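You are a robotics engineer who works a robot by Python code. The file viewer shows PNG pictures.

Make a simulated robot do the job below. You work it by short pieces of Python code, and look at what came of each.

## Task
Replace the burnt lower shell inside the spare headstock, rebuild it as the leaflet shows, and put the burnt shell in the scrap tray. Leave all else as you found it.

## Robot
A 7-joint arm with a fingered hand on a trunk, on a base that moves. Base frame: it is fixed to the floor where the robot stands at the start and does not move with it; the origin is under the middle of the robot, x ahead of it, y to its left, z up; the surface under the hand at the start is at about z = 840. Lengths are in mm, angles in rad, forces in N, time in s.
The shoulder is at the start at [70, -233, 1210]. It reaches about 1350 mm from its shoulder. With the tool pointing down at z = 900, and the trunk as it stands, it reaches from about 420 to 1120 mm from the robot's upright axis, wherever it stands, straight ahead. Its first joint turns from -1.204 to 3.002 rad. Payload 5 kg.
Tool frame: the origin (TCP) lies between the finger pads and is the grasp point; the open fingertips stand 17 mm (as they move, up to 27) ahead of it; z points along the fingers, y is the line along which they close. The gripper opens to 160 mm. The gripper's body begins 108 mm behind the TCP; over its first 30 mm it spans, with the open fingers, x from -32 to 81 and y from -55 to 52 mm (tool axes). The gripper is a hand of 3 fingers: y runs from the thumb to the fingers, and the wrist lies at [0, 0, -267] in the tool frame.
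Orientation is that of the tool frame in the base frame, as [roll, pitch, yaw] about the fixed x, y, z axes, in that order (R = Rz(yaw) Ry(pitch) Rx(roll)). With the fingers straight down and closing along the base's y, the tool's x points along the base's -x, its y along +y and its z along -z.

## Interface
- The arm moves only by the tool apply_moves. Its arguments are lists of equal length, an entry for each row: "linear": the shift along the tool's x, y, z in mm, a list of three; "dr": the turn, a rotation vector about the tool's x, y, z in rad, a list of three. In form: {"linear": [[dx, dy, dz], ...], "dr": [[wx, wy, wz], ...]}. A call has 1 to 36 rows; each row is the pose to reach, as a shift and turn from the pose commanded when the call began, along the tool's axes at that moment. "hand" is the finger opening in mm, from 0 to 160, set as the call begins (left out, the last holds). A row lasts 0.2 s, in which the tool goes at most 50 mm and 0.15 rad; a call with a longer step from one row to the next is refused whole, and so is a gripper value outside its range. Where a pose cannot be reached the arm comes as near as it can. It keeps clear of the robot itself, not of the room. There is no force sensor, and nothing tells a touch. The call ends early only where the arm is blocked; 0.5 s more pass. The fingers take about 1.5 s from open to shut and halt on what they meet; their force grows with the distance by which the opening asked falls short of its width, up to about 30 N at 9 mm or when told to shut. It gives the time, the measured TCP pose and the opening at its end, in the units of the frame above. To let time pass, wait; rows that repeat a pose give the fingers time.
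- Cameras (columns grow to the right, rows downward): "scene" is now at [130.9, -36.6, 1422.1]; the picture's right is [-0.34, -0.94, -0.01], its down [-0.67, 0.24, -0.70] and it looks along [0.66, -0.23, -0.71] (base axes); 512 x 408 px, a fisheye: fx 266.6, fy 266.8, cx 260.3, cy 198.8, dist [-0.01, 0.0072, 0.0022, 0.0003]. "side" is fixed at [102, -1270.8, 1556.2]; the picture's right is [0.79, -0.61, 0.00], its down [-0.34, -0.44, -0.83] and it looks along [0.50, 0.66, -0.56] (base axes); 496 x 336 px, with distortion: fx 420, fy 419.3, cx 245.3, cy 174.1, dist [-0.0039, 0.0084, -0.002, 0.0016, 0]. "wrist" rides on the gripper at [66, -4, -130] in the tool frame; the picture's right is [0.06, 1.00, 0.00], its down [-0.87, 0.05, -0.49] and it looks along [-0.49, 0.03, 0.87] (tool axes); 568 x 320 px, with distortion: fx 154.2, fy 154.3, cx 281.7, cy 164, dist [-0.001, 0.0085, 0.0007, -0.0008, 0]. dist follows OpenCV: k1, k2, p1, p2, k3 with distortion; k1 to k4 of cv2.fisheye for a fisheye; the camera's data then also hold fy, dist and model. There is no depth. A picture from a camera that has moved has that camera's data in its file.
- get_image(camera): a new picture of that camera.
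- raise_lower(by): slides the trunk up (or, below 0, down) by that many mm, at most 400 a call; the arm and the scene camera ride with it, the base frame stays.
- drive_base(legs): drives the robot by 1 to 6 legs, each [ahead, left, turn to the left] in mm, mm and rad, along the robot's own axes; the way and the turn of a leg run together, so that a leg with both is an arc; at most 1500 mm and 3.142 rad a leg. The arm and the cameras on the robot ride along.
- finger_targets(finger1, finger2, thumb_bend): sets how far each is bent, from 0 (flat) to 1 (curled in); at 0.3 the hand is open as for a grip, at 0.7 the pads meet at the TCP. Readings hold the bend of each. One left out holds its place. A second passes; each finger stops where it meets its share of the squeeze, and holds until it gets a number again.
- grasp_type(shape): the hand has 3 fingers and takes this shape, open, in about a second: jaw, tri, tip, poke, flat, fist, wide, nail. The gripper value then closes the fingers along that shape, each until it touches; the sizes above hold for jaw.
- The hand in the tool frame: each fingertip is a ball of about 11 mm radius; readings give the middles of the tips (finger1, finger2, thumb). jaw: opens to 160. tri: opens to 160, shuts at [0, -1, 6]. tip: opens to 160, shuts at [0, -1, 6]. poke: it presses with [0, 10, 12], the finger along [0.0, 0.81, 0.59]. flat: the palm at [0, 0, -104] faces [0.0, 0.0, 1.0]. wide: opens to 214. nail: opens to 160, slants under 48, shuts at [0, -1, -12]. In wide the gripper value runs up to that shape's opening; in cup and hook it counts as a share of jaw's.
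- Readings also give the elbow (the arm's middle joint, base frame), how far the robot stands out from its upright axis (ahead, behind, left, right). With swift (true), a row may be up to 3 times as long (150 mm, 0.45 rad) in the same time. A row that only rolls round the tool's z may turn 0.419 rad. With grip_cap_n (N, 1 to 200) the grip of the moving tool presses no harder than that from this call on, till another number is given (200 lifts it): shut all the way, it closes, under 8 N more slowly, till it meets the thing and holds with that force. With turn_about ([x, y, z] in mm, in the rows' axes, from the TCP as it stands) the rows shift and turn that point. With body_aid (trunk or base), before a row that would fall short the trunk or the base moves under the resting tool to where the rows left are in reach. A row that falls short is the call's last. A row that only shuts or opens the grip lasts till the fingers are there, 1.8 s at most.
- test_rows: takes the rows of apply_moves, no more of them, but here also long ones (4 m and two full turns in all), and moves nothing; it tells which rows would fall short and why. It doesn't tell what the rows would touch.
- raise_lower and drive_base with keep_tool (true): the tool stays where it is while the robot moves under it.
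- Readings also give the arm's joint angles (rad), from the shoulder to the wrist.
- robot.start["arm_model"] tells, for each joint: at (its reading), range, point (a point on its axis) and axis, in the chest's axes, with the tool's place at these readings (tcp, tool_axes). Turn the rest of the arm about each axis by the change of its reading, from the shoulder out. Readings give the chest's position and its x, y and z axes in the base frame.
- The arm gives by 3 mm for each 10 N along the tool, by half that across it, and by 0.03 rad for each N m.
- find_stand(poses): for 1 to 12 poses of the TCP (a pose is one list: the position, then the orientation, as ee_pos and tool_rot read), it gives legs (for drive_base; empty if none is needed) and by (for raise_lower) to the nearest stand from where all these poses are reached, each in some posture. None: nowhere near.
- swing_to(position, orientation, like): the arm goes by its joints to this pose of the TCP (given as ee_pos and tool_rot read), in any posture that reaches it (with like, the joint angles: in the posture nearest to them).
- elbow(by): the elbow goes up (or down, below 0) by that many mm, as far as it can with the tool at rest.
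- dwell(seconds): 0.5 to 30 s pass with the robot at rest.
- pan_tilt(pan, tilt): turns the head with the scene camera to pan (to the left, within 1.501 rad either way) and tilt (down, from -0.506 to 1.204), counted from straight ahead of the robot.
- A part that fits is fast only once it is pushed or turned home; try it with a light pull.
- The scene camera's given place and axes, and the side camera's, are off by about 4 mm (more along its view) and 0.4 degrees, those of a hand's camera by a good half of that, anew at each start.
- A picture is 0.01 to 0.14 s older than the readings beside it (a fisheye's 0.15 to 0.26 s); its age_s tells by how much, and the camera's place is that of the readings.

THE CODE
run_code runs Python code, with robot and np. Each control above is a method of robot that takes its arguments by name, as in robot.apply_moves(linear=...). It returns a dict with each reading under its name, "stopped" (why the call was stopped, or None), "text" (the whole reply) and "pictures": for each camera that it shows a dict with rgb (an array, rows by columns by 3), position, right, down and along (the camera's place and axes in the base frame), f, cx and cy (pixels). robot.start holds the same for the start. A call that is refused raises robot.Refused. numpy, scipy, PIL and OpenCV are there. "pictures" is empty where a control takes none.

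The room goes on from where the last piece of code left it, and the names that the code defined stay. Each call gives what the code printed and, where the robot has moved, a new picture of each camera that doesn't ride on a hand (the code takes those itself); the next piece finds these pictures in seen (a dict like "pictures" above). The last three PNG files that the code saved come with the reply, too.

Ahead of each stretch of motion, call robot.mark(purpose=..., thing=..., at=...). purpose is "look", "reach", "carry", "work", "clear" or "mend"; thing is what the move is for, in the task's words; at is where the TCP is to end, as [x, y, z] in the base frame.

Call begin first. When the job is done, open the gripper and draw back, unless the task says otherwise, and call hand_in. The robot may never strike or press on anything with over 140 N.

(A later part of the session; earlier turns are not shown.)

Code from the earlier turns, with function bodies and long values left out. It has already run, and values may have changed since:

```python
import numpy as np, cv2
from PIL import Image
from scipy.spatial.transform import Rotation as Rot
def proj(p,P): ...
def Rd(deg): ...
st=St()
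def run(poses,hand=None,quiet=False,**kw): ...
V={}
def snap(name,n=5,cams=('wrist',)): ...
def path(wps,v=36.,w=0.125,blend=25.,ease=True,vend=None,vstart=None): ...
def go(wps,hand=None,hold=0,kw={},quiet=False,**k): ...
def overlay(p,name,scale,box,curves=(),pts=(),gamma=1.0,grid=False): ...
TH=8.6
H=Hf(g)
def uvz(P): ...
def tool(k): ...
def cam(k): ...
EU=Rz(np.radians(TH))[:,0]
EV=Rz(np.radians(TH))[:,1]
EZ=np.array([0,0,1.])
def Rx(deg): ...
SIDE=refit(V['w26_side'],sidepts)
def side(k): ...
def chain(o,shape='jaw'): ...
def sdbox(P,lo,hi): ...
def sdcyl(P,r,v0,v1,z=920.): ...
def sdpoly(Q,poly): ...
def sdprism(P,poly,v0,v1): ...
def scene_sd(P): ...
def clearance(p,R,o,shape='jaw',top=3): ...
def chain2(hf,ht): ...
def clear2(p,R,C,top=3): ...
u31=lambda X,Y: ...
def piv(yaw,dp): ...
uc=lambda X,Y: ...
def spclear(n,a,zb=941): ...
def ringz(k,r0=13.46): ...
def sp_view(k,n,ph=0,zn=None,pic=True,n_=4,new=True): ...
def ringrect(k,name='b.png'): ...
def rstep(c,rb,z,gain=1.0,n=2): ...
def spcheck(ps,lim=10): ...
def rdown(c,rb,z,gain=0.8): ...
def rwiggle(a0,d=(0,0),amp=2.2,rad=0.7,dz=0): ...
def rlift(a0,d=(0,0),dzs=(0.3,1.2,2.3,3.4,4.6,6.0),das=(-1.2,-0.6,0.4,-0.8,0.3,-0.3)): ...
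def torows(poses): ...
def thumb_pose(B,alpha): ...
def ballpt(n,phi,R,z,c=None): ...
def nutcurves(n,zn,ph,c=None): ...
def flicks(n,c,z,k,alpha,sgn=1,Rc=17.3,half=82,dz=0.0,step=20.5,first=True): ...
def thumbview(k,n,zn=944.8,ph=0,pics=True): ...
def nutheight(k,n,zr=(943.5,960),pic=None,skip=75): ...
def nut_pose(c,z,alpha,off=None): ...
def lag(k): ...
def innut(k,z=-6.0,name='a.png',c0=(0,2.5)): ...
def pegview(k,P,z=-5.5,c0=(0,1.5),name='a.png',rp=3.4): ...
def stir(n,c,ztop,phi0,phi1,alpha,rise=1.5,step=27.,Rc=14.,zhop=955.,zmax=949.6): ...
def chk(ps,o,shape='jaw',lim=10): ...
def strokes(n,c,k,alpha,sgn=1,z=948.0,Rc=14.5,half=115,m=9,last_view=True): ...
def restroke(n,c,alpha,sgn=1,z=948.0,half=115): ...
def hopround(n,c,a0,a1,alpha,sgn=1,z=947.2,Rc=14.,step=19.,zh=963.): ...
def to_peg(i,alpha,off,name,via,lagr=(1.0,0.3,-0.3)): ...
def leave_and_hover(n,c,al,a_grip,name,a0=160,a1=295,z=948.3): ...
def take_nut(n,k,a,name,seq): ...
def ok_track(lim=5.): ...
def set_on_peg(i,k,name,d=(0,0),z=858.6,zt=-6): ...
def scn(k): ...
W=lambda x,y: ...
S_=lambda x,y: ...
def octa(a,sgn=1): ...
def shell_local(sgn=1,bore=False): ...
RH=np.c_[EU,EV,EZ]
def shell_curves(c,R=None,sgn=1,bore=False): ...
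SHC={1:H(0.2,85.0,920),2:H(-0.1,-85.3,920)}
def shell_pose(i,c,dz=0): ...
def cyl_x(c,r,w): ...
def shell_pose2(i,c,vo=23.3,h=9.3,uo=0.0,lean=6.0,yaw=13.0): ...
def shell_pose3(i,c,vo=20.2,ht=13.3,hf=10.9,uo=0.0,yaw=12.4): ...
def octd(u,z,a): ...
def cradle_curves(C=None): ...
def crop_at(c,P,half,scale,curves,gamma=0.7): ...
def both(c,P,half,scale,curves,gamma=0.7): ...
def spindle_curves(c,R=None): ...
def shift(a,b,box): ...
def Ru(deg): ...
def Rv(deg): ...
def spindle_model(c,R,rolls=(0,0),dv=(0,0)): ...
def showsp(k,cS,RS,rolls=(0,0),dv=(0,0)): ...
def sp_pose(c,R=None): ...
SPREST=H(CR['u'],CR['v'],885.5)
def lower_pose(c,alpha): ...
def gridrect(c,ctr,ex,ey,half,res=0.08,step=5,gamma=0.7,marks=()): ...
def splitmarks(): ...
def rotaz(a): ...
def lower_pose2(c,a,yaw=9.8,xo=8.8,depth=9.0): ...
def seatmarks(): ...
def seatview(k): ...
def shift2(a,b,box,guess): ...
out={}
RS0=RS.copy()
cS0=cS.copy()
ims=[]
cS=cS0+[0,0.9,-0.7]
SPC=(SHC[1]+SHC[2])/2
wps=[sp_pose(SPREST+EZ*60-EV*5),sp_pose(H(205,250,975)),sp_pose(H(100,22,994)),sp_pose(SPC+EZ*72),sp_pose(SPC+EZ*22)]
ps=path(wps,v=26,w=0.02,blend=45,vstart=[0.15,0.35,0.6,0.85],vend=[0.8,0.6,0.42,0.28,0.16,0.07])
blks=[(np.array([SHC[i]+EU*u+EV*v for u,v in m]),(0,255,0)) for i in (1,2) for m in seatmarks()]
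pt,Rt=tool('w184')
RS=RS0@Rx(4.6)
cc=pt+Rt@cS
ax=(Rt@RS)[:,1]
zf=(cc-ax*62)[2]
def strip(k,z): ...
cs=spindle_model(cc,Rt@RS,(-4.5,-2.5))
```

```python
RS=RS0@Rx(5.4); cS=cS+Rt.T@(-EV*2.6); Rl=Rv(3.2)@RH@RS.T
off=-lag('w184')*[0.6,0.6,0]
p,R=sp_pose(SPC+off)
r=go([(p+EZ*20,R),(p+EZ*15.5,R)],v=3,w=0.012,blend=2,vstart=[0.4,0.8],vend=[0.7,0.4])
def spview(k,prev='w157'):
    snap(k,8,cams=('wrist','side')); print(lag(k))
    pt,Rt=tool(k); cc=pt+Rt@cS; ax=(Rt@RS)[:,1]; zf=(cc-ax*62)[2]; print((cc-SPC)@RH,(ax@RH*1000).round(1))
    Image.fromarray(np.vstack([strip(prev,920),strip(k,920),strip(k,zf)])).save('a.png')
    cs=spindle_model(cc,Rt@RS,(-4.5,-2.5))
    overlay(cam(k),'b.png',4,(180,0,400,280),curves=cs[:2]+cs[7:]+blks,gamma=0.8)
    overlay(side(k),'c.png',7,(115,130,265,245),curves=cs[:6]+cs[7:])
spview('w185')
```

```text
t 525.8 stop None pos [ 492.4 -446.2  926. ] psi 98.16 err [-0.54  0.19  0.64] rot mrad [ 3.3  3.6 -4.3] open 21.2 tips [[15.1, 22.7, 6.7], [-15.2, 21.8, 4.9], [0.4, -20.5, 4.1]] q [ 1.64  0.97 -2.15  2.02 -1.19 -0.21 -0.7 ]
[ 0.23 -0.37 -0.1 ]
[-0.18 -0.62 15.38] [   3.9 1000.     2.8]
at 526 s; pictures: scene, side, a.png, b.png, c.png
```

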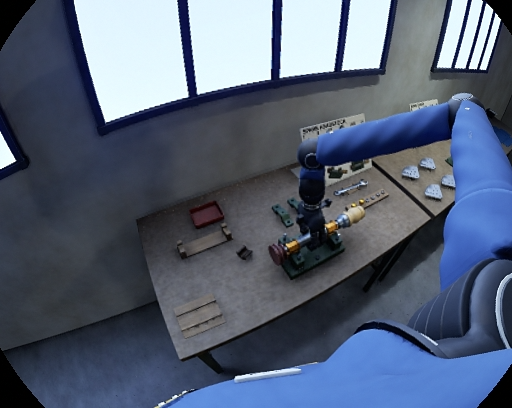

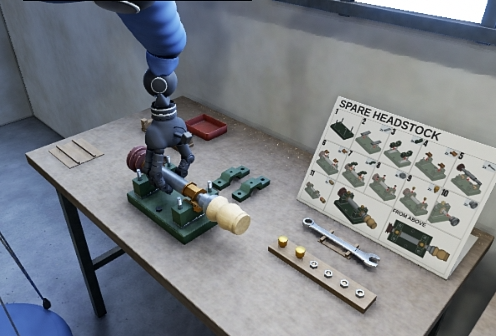

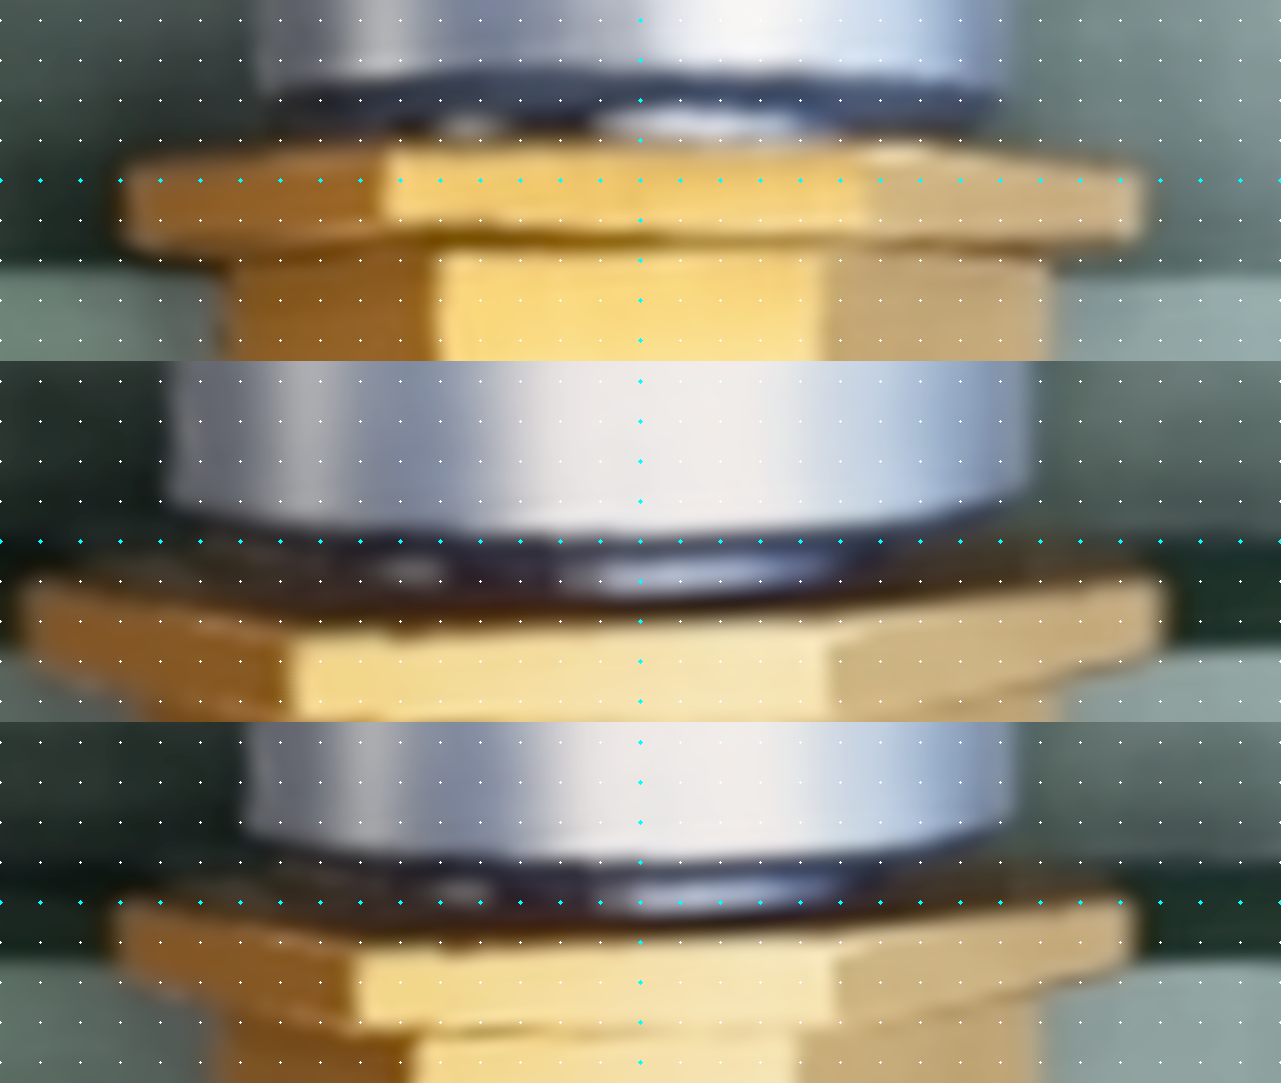

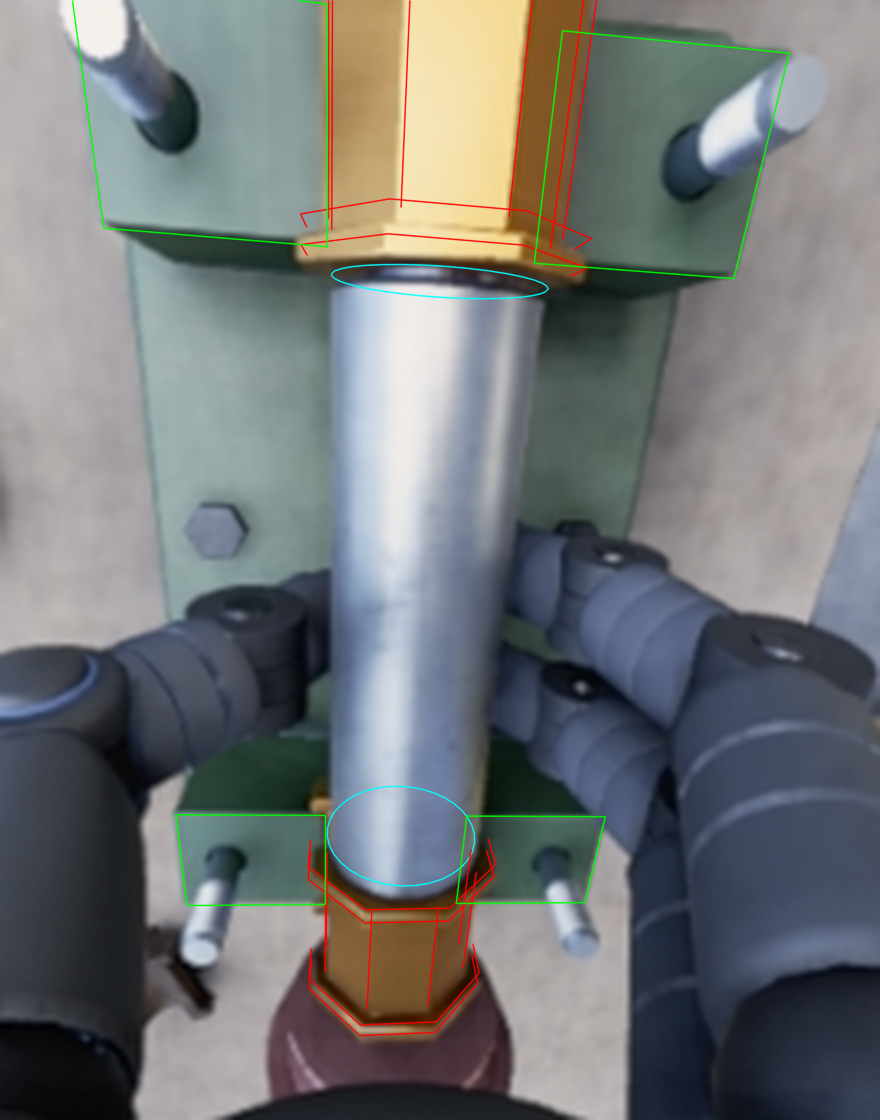

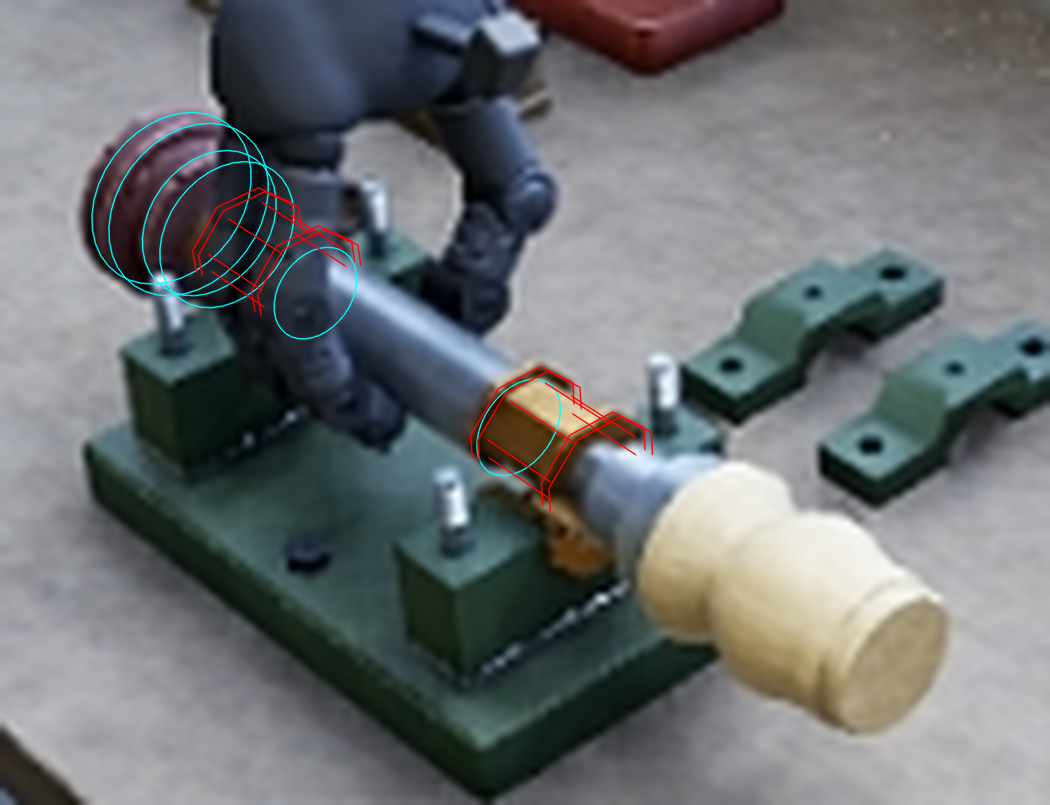

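```python
def prof(k,z,u0,u1,v0=-76,v1=-54,ch=None):
    c=cam(k); vs=np.arange(v0,v1,0.1); us=np.linspace(u0,u1,15)
    P=np.array([[np.r_[(SPC+EU*u+EV*v)[:2],z] for v in vs] for u in us]); uv=proj(c,P.reshape(-1,3)).reshape(len(us),len(vs),2).astype(np.float32)
    im=cv2.remap(c['rgb'].astype(np.float32),uv[...,0],uv[...,1],cv2.INTER_CUBIC).mean(0)
    return vs,(im.mean(1) if ch is None else im@np.array(ch))
def edges(vs,y,n=4):
    g=np.gradient(y); a=np.abs(g); idx=[i for i in range(1,len(a)-1) if a[i]>=a[i-1] and a[i]>a[i+1]]
    idx=sorted(sorted(idx,key=lambda i:-a[i])[:n]); return [(round(vs[i],1),round(g[i]*10)) for i in idx]
def axial(k,zf):
    print(k,'block',edges(*prof(k,920,28,38),1),edges(*prof(k,920,-38,-28),1),'flange top',edges(*prof(k,zf+23.2,-5,5,ch=[1,0,0]),5),'shoulder top',edges(*prof(k,zf+19,-4,4,ch=[0,0,1]),4))
axial('w156',920); axial('w157',920); axial('w184',939.8); axial('w185',935.2)
```

```text
w156 block [(np.float64(-69.1), -56)] [(np.float64(-68.9), -65)] flange top [(np.float64(-68.7), -140), (np.float64(-67.8), 142), (np.float64(-64.5), -108), (np.float64(-63.0), -91), (np.float64(-61.3), 139)] shoulder top [(np.float64(-68.6), -114), (np.float64(-67.6), 115), (np.float64(-62.6), -78), (np.float64(-60.9), 127)]
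w157 block [(np.float64(-68.4), -59)] [(np.float64(-68.2), -64)] flange top [(np.float64(-68.0), -151), (np.float64(-67.1), 147), (np.float64(-63.8), -108), (np.float64(-62.3), -91), (np.float64(-60.6), 126)] shoulder top [(np.float64(-67.9), -122), (np.float64(-66.9), 119), (np.float64(-61.9), -69), (np.float64(-60.1), 111)]
w184 block [(np.float64(-68.5), -101)] [(np.float64(-68.2), -36)] flange top [(np.float64(-68.4), -69), (np.float64(-64.4), -198), (np.float64(-63.2), 71), (np.float64(-62.1), -67), (np.float64(-61.0), 178)] shoulder top [(np.float64(-68.4), 78), (np.float64(-65.0), -141), (np.float64(-63.8), 103), (np.float64(-61.4), 176)]
w185 block [(np.float64(-69.1), -103)] [(np.float64(-69.2), -36)] flange top [(np.float64(-66.1), -61), (np.float64(-62.2), -187), (np.float64(-60.8), 65), (np.float64(-59.7), -65), (np.float64(-58.7), 182)] shoulder top [(np.float64(-66.2), 63), (np.float64(-62.9), -143), (np.float64(-61.5), 96), (np.float64(-59.2), 181)]
at 526 s; pictures: none, as the robot has not moved
```

```python
cS=cS+Rt.T@(EV*2.5)
p=st.p-EV*2.1-EZ*15.5+EU*0.2; R=st.R
r=run([(p+EZ*15.3+EV*0.6,R),(p+EZ*14.8,R),(p+EZ*13,R),(p+EZ*10.5,R),(p+EZ*8,R),(p+EZ*6,R),(p+EZ*5,R)])
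spview('w186'); axial('w186',(tool('w186')[0]+tool('w186')[1]@cS)[2])
```

```text
t 527.5 stop None pos [ 493.6 -448.7  916. ] psi 98.16 err [ 0.16 -0.27  1.14] rot mrad [ 3.3  3.6 -4.3] open 21.2 tips [[15.1, 22.7, 6.7], [-15.2, 21.8, 4.9], [0.4, -20.5, 4.1]] q [ 1.62  0.96 -2.15  2.   -1.17 -0.21 -0.71]
[-0.45 -0.61  0.7 ]
[-0.69 -0.36  5.59] [   3. 1000.    3.]
w186 block [(np.float64(-69.0), -107)] [(np.float64(-69.0), -72)] flange top [(np.float64(-68.3), -56), (np.float64(-67.7), 56), (np.float64(-64.5), -189), (np.float64(-62.0), -75), (np.float64(-60.9), 201)] shoulder top [(np.float64(-65.1), -138), (np.float64(-63.7), 90), (np.float64(-62.5), -70), (np.float64(-61.4), 197)]
at 527 s; pictures: scene, side, a.png, b.png, c.png
```

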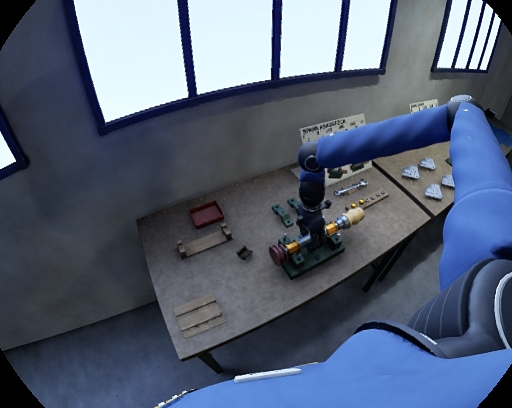

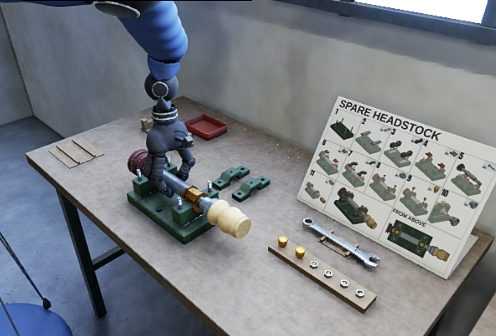

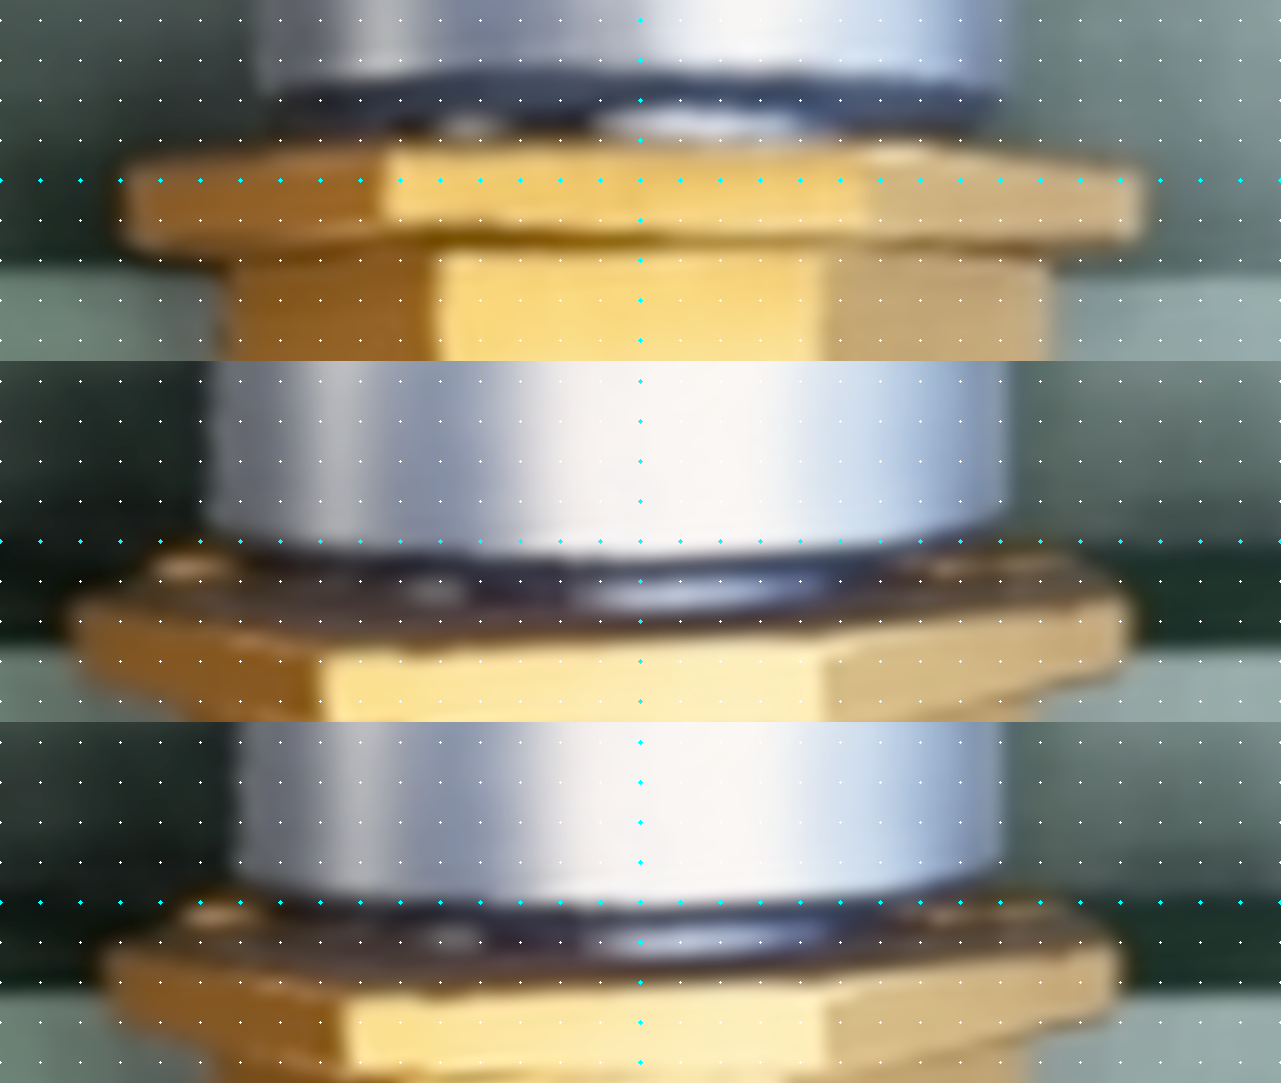

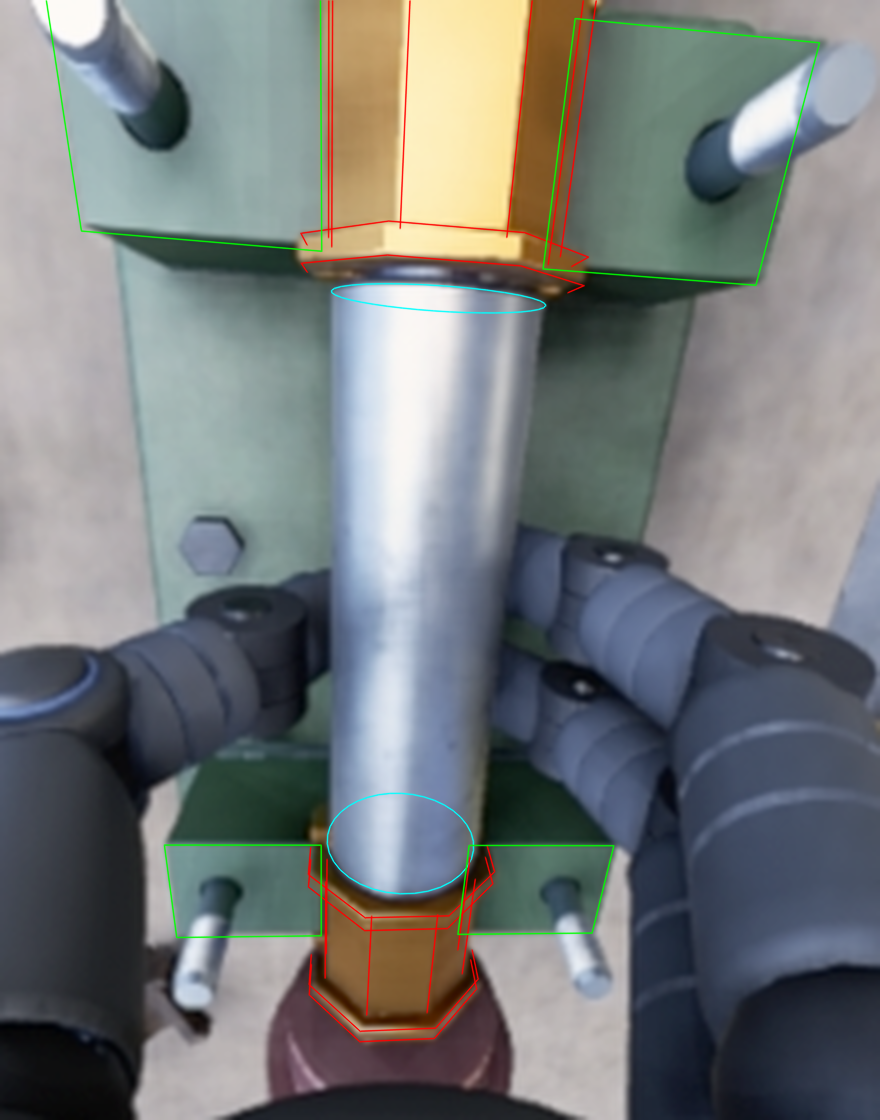

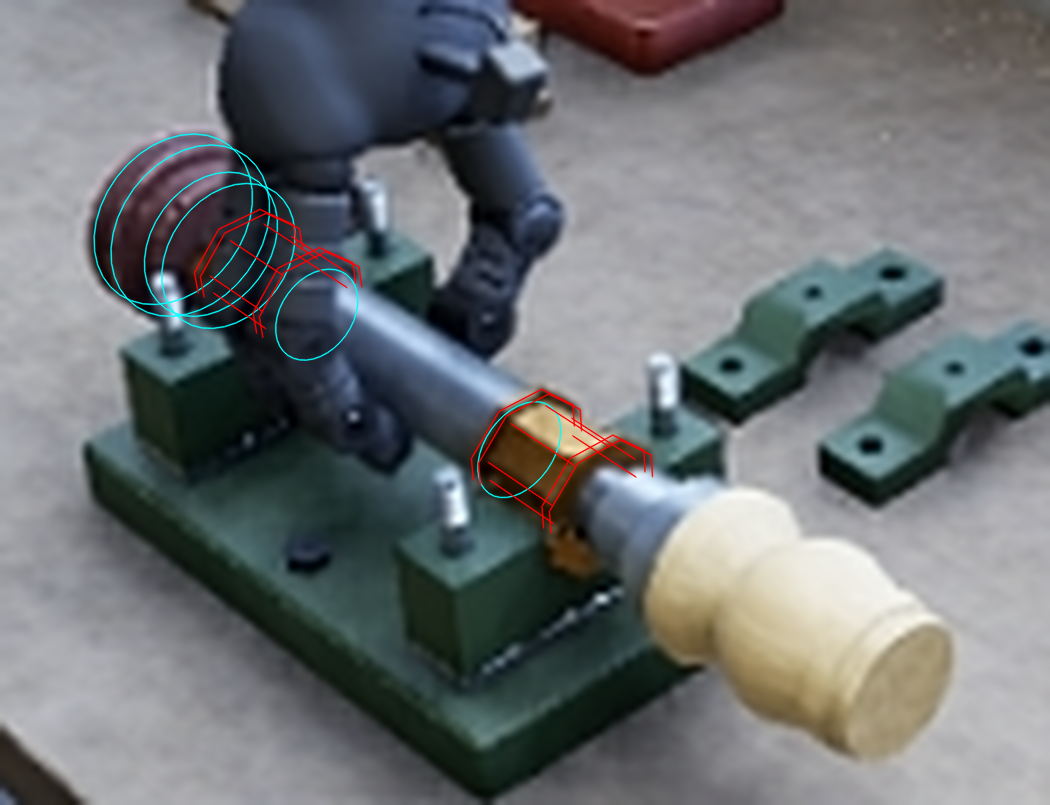

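```python
p=p+EU*0.6+EV*0.2
r=run([(p+EZ*d,R) for d in (4,2.5,1,-0.5,-1.8,-2.6)])
spview('w187'); axial('w187',920)
```

```text
t 528.9 stop None pos [ 494.5 -447.7  908.9] psi 98.12 err [0.49 0.45 1.64] rot mrad [ 2.7  0.5 -5.1] open 21.1 tips [[15.1, 22.7, 6.7], [-15.2, 21.8, 4.9], [0.4, -20.5, 4.1]] q [ 1.61  0.96 -2.15  2.   -1.17 -0.22 -0.71]
[0.52 0.14 1.05]
[ 0.95  0.45 -1.65] [   4.6 1000.     1.6]
w187 block [(np.float64(-69.1), -113)] [(np.float64(-69.0), -68)] flange top [(np.float64(-67.8), -46), (np.float64(-67.1), 54), (np.float64(-64.1), -200), (np.float64(-61.1), -58), (np.float64(-59.9), 172)] shoulder top [(np.float64(-68.7), -46), (np.float64(-67.9), 67), (np.float64(-64.8), -135), (np.float64(-60.5), 174)]
at 529 s; pictures: scene, side, a.png, b.png, c.png
```

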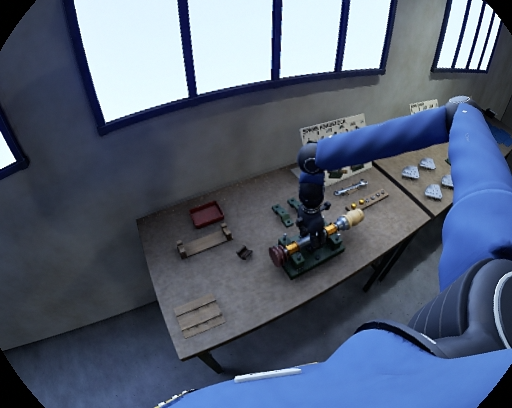

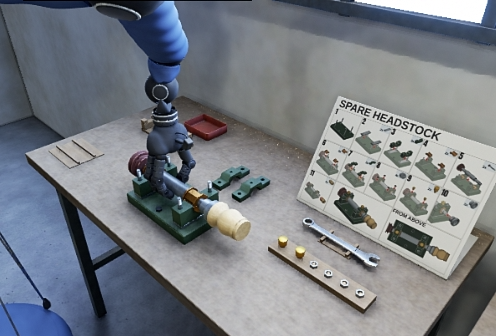

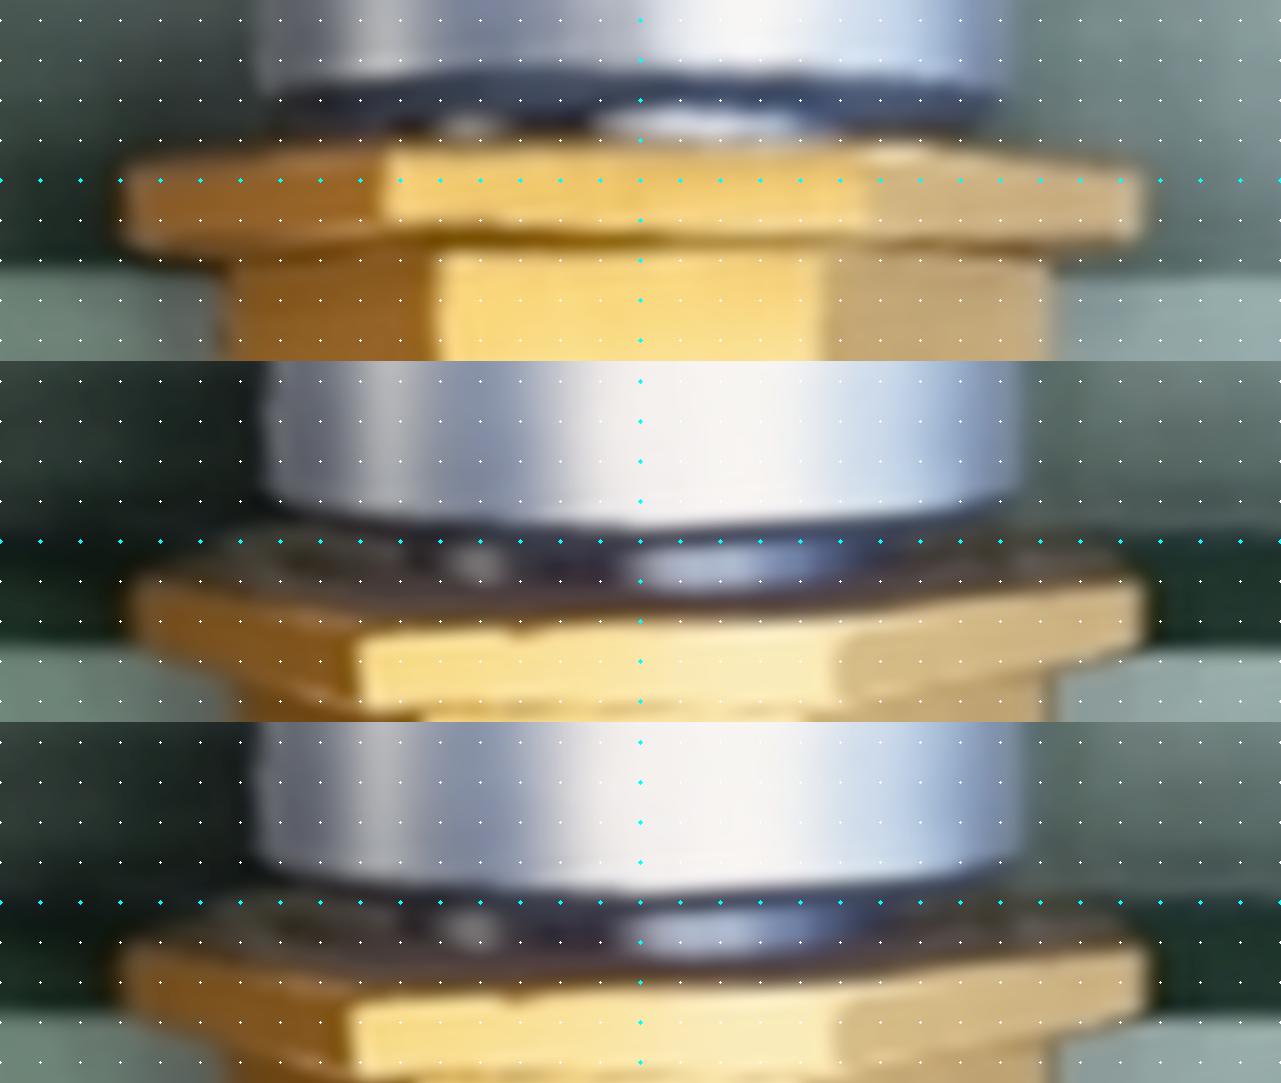

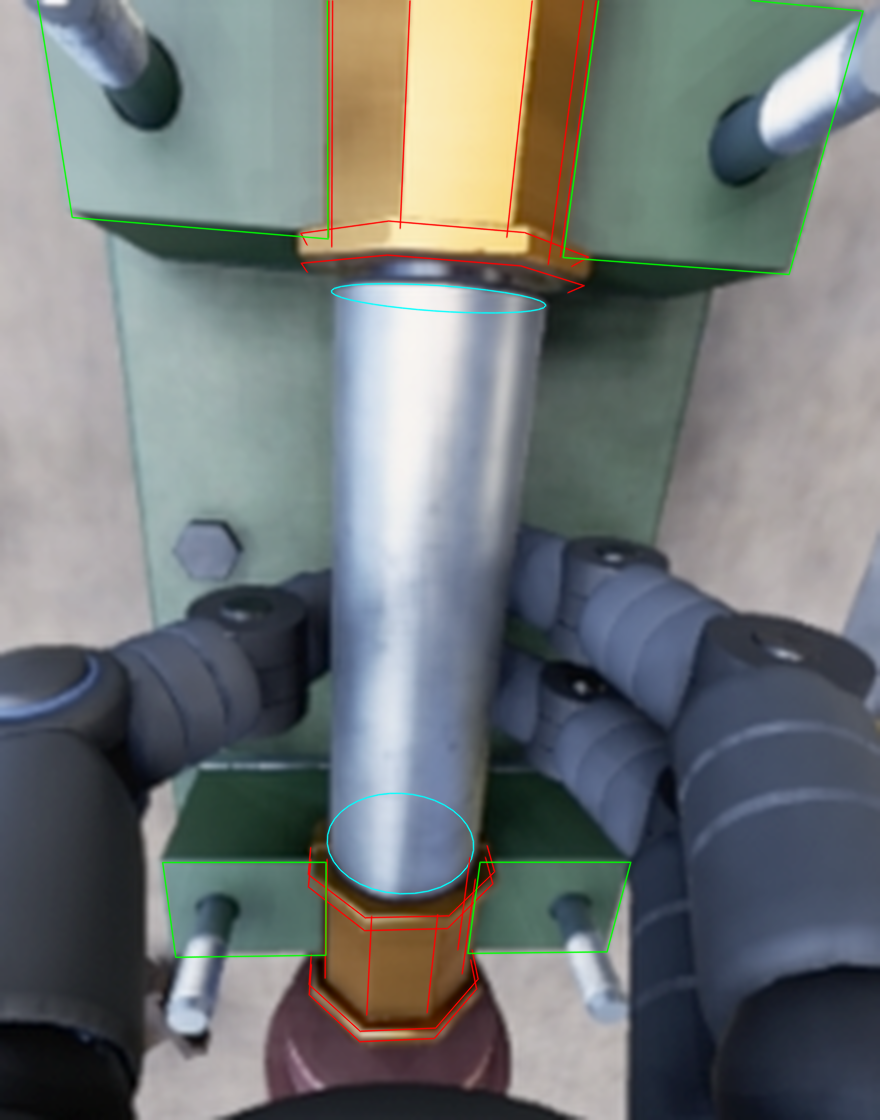

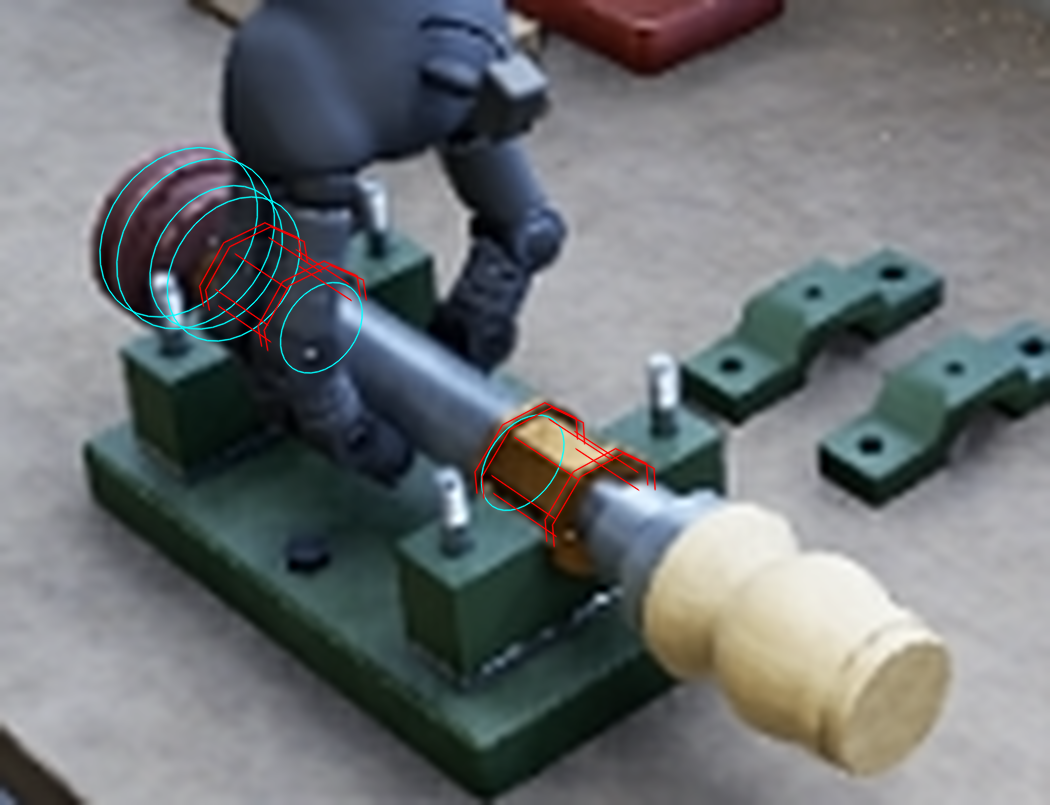

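```python
r=run([(p+EZ*d,R) for d in (-3.6,-4.2)])
robot.mark(purpose="clear",thing="spindle",at=list(H(0.6,0,960)))
r=run([(p-EZ*3.2,R)],hand=66,quiet=True)
r=go([(H(0.6,0,962),Rd(TH+90))],v=20,w=0.04,vstart=[0.3,0.7],vend=[0.6,0.3])
snap('w188',8,cams=('wrist','side'))
overlay(cam('w188'),'a.png',4,(180,0,400,280),curves=shell_curves(SHC[1])+shell_curves(SHC[2])+blks,gamma=0.8)
Image.fromarray(np.hstack([cv2.resize(V[k+'_side']['rgb'][140:260,115:265],None,fx=5,fy=5,interpolation=cv2.INTER_LANCZOS4) for k in ('w156','w188')])).save('b.png')
for nm,box,v in (('pulley',(126,149,147,168),140),('wood',(222,207,253,243),-240)):
    print(nm,shift(V['w156_side'],V['w188_side'],box))
axial('w188',920)
```

```text
t 529.4 stop None pos [ 494.7 -447.7  908.7] psi 98.12 err [0.69 0.45 3.04] rot mrad [ 2.7  0.5 -5.1] open 21.1 tips [[15.1, 22.7, 6.7], [-15.2, 21.8, 4.9], [0.4, -20.5, 4.1]] q [ 1.61  0.96 -2.15  2.   -1.17 -0.22 -0.71]
t 532.2 stop None pos [ 493.2 -455.2  962.1] psi 98.35 err [ 0.45 -0.09  0.1 ] rot mrad [-1.5  3.4 -2.2] open 65.5 tips [[15.3, 43.5, 6.0], [-14.9, 42.8, 6.1], [0.6, -45.4, 5.0]] q [ 1.66  1.08 -2.1   2.06 -1.15 -0.17 -0.79]
pulley (array([-0.15,  0.35], dtype=float32), 0.848)
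wood (array([-0.09, -0.11], dtype=float32), 0.995)
w188 block [(np.float64(-69.1), -70)] [(np.float64(-68.6), -58)] flange top [(np.float64(-68.2), -101), (np.float64(-67.2), 95), (np.float64(-64.2), -97), (np.float64(-62.0), -59), (np.float64(-60.4), 119)] shoulder top [(np.float64(-68.3), -111), (np.float64(-67.2), 93), (np.float64(-64.2), -45), (np.float64(-60.3), 114)]
at 532 s; pictures: scene, side, a.png, b.png
```

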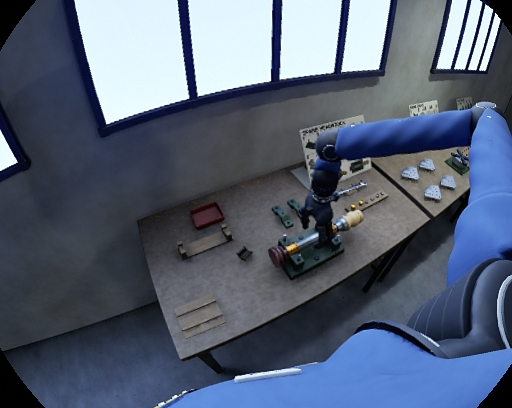

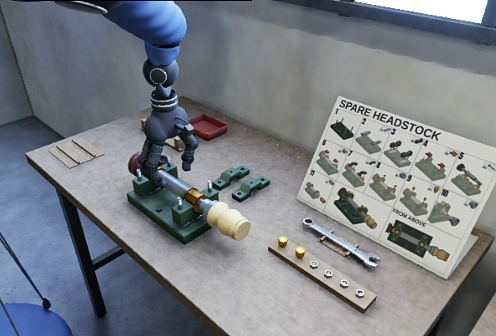

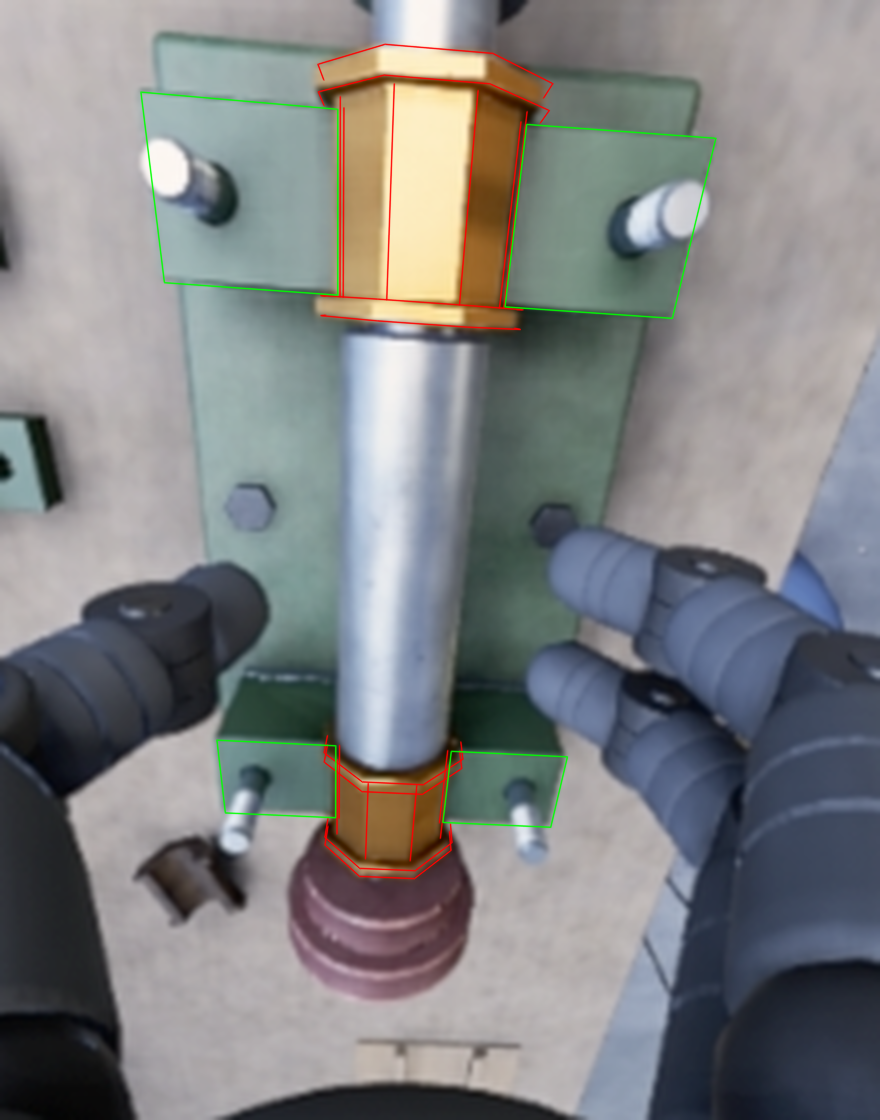

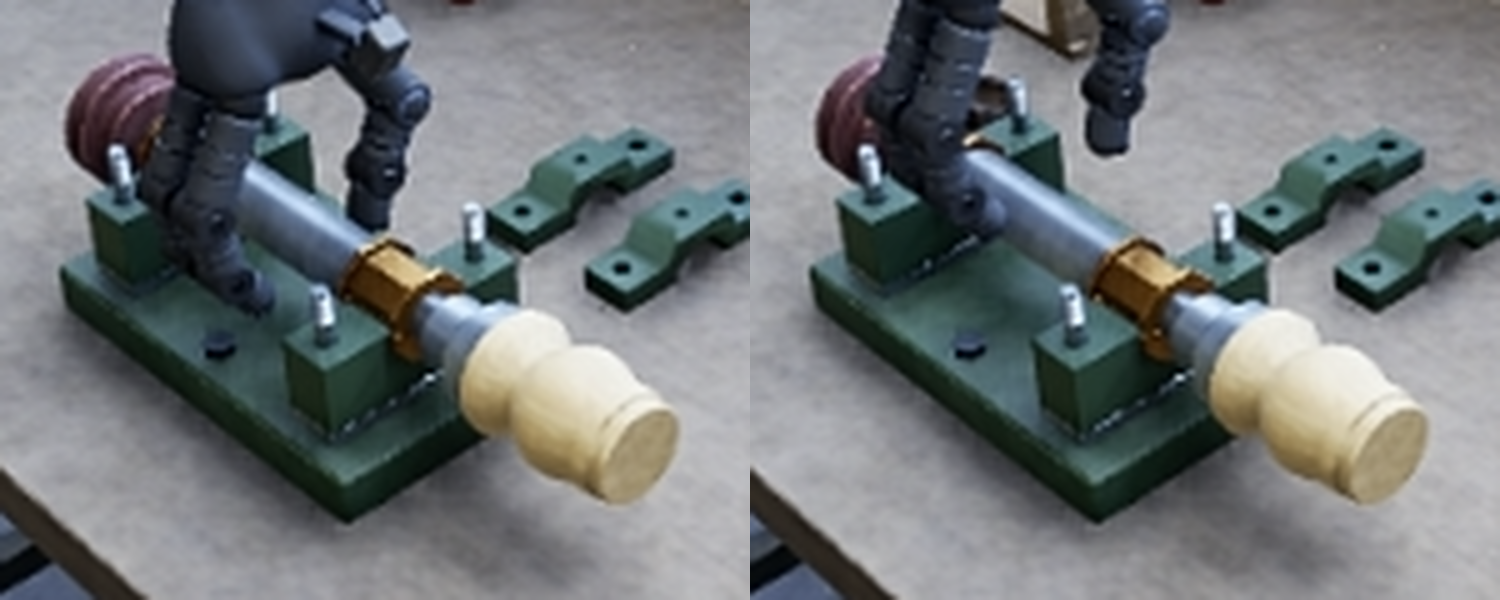

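```python
for n in ('capgrip1','capgrip2','caprest1','caprest2'):
    x=globals()[n]; print(n,uvz(x[0]).round(2),(Rot.from_matrix(x[1]@Rd(TH+90).T).as_rotvec()*57.3).round(2))
for k in ['w%d'%i for i in range(128,143)]:
    if k in V: print(k,uvz(V[k]['cmd'][0]).round(1),(lag(k)@RH).round(1),V[k]['tips'].round(0).tolist())
ks=[k for k in ('w131','w132','w133','w134','w137','w138','w139','w140') if k in V]
ims=[cv2.resize(V[k]['rgb'][60:260,130:440],None,fx=2,fy=2,interpolation=cv2.INTER_LANCZOS4) for k in ks]
Image.fromarray(np.vstack([np.hstack(ims[i:i+2]) for i in range(0,len(ims)-1,2)])).save('a.png')
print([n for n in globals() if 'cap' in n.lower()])
```

```text
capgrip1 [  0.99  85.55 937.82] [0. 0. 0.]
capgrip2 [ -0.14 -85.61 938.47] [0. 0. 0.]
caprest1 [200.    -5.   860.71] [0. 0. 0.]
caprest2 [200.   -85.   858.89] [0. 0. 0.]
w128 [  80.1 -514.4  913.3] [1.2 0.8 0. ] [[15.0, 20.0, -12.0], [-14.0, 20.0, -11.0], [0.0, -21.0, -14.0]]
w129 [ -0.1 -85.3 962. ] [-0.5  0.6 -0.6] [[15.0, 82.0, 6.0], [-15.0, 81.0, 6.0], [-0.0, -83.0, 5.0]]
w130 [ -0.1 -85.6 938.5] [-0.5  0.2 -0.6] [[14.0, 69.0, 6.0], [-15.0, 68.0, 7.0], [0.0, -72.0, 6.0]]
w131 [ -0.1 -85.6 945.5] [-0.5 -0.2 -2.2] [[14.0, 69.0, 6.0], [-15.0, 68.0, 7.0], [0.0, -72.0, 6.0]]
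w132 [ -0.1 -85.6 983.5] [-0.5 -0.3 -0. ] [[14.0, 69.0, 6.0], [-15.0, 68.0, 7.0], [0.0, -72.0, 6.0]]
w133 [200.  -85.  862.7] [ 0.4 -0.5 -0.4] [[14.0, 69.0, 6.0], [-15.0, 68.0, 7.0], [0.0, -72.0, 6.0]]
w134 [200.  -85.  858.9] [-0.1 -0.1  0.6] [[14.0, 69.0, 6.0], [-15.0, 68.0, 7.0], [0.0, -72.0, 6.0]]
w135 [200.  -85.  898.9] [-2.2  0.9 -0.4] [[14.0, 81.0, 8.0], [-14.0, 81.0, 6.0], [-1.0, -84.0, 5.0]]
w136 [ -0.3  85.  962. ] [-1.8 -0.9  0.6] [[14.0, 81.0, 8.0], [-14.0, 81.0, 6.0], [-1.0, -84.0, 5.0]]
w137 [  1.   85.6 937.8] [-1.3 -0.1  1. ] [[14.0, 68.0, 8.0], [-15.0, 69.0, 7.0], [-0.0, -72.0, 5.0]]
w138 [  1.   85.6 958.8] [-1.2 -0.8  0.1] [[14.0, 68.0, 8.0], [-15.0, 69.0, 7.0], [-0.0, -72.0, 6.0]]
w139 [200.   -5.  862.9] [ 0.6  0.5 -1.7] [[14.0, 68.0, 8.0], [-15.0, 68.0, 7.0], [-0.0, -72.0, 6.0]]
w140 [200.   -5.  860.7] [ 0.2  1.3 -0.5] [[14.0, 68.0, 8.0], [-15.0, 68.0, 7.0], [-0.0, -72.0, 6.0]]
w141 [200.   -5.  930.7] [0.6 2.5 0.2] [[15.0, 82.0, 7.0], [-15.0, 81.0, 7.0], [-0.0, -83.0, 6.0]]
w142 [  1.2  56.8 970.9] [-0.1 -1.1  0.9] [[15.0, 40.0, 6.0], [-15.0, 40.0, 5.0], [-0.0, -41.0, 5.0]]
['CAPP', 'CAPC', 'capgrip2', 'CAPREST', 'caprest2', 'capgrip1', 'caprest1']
at 532 s; pictures: a.png
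```

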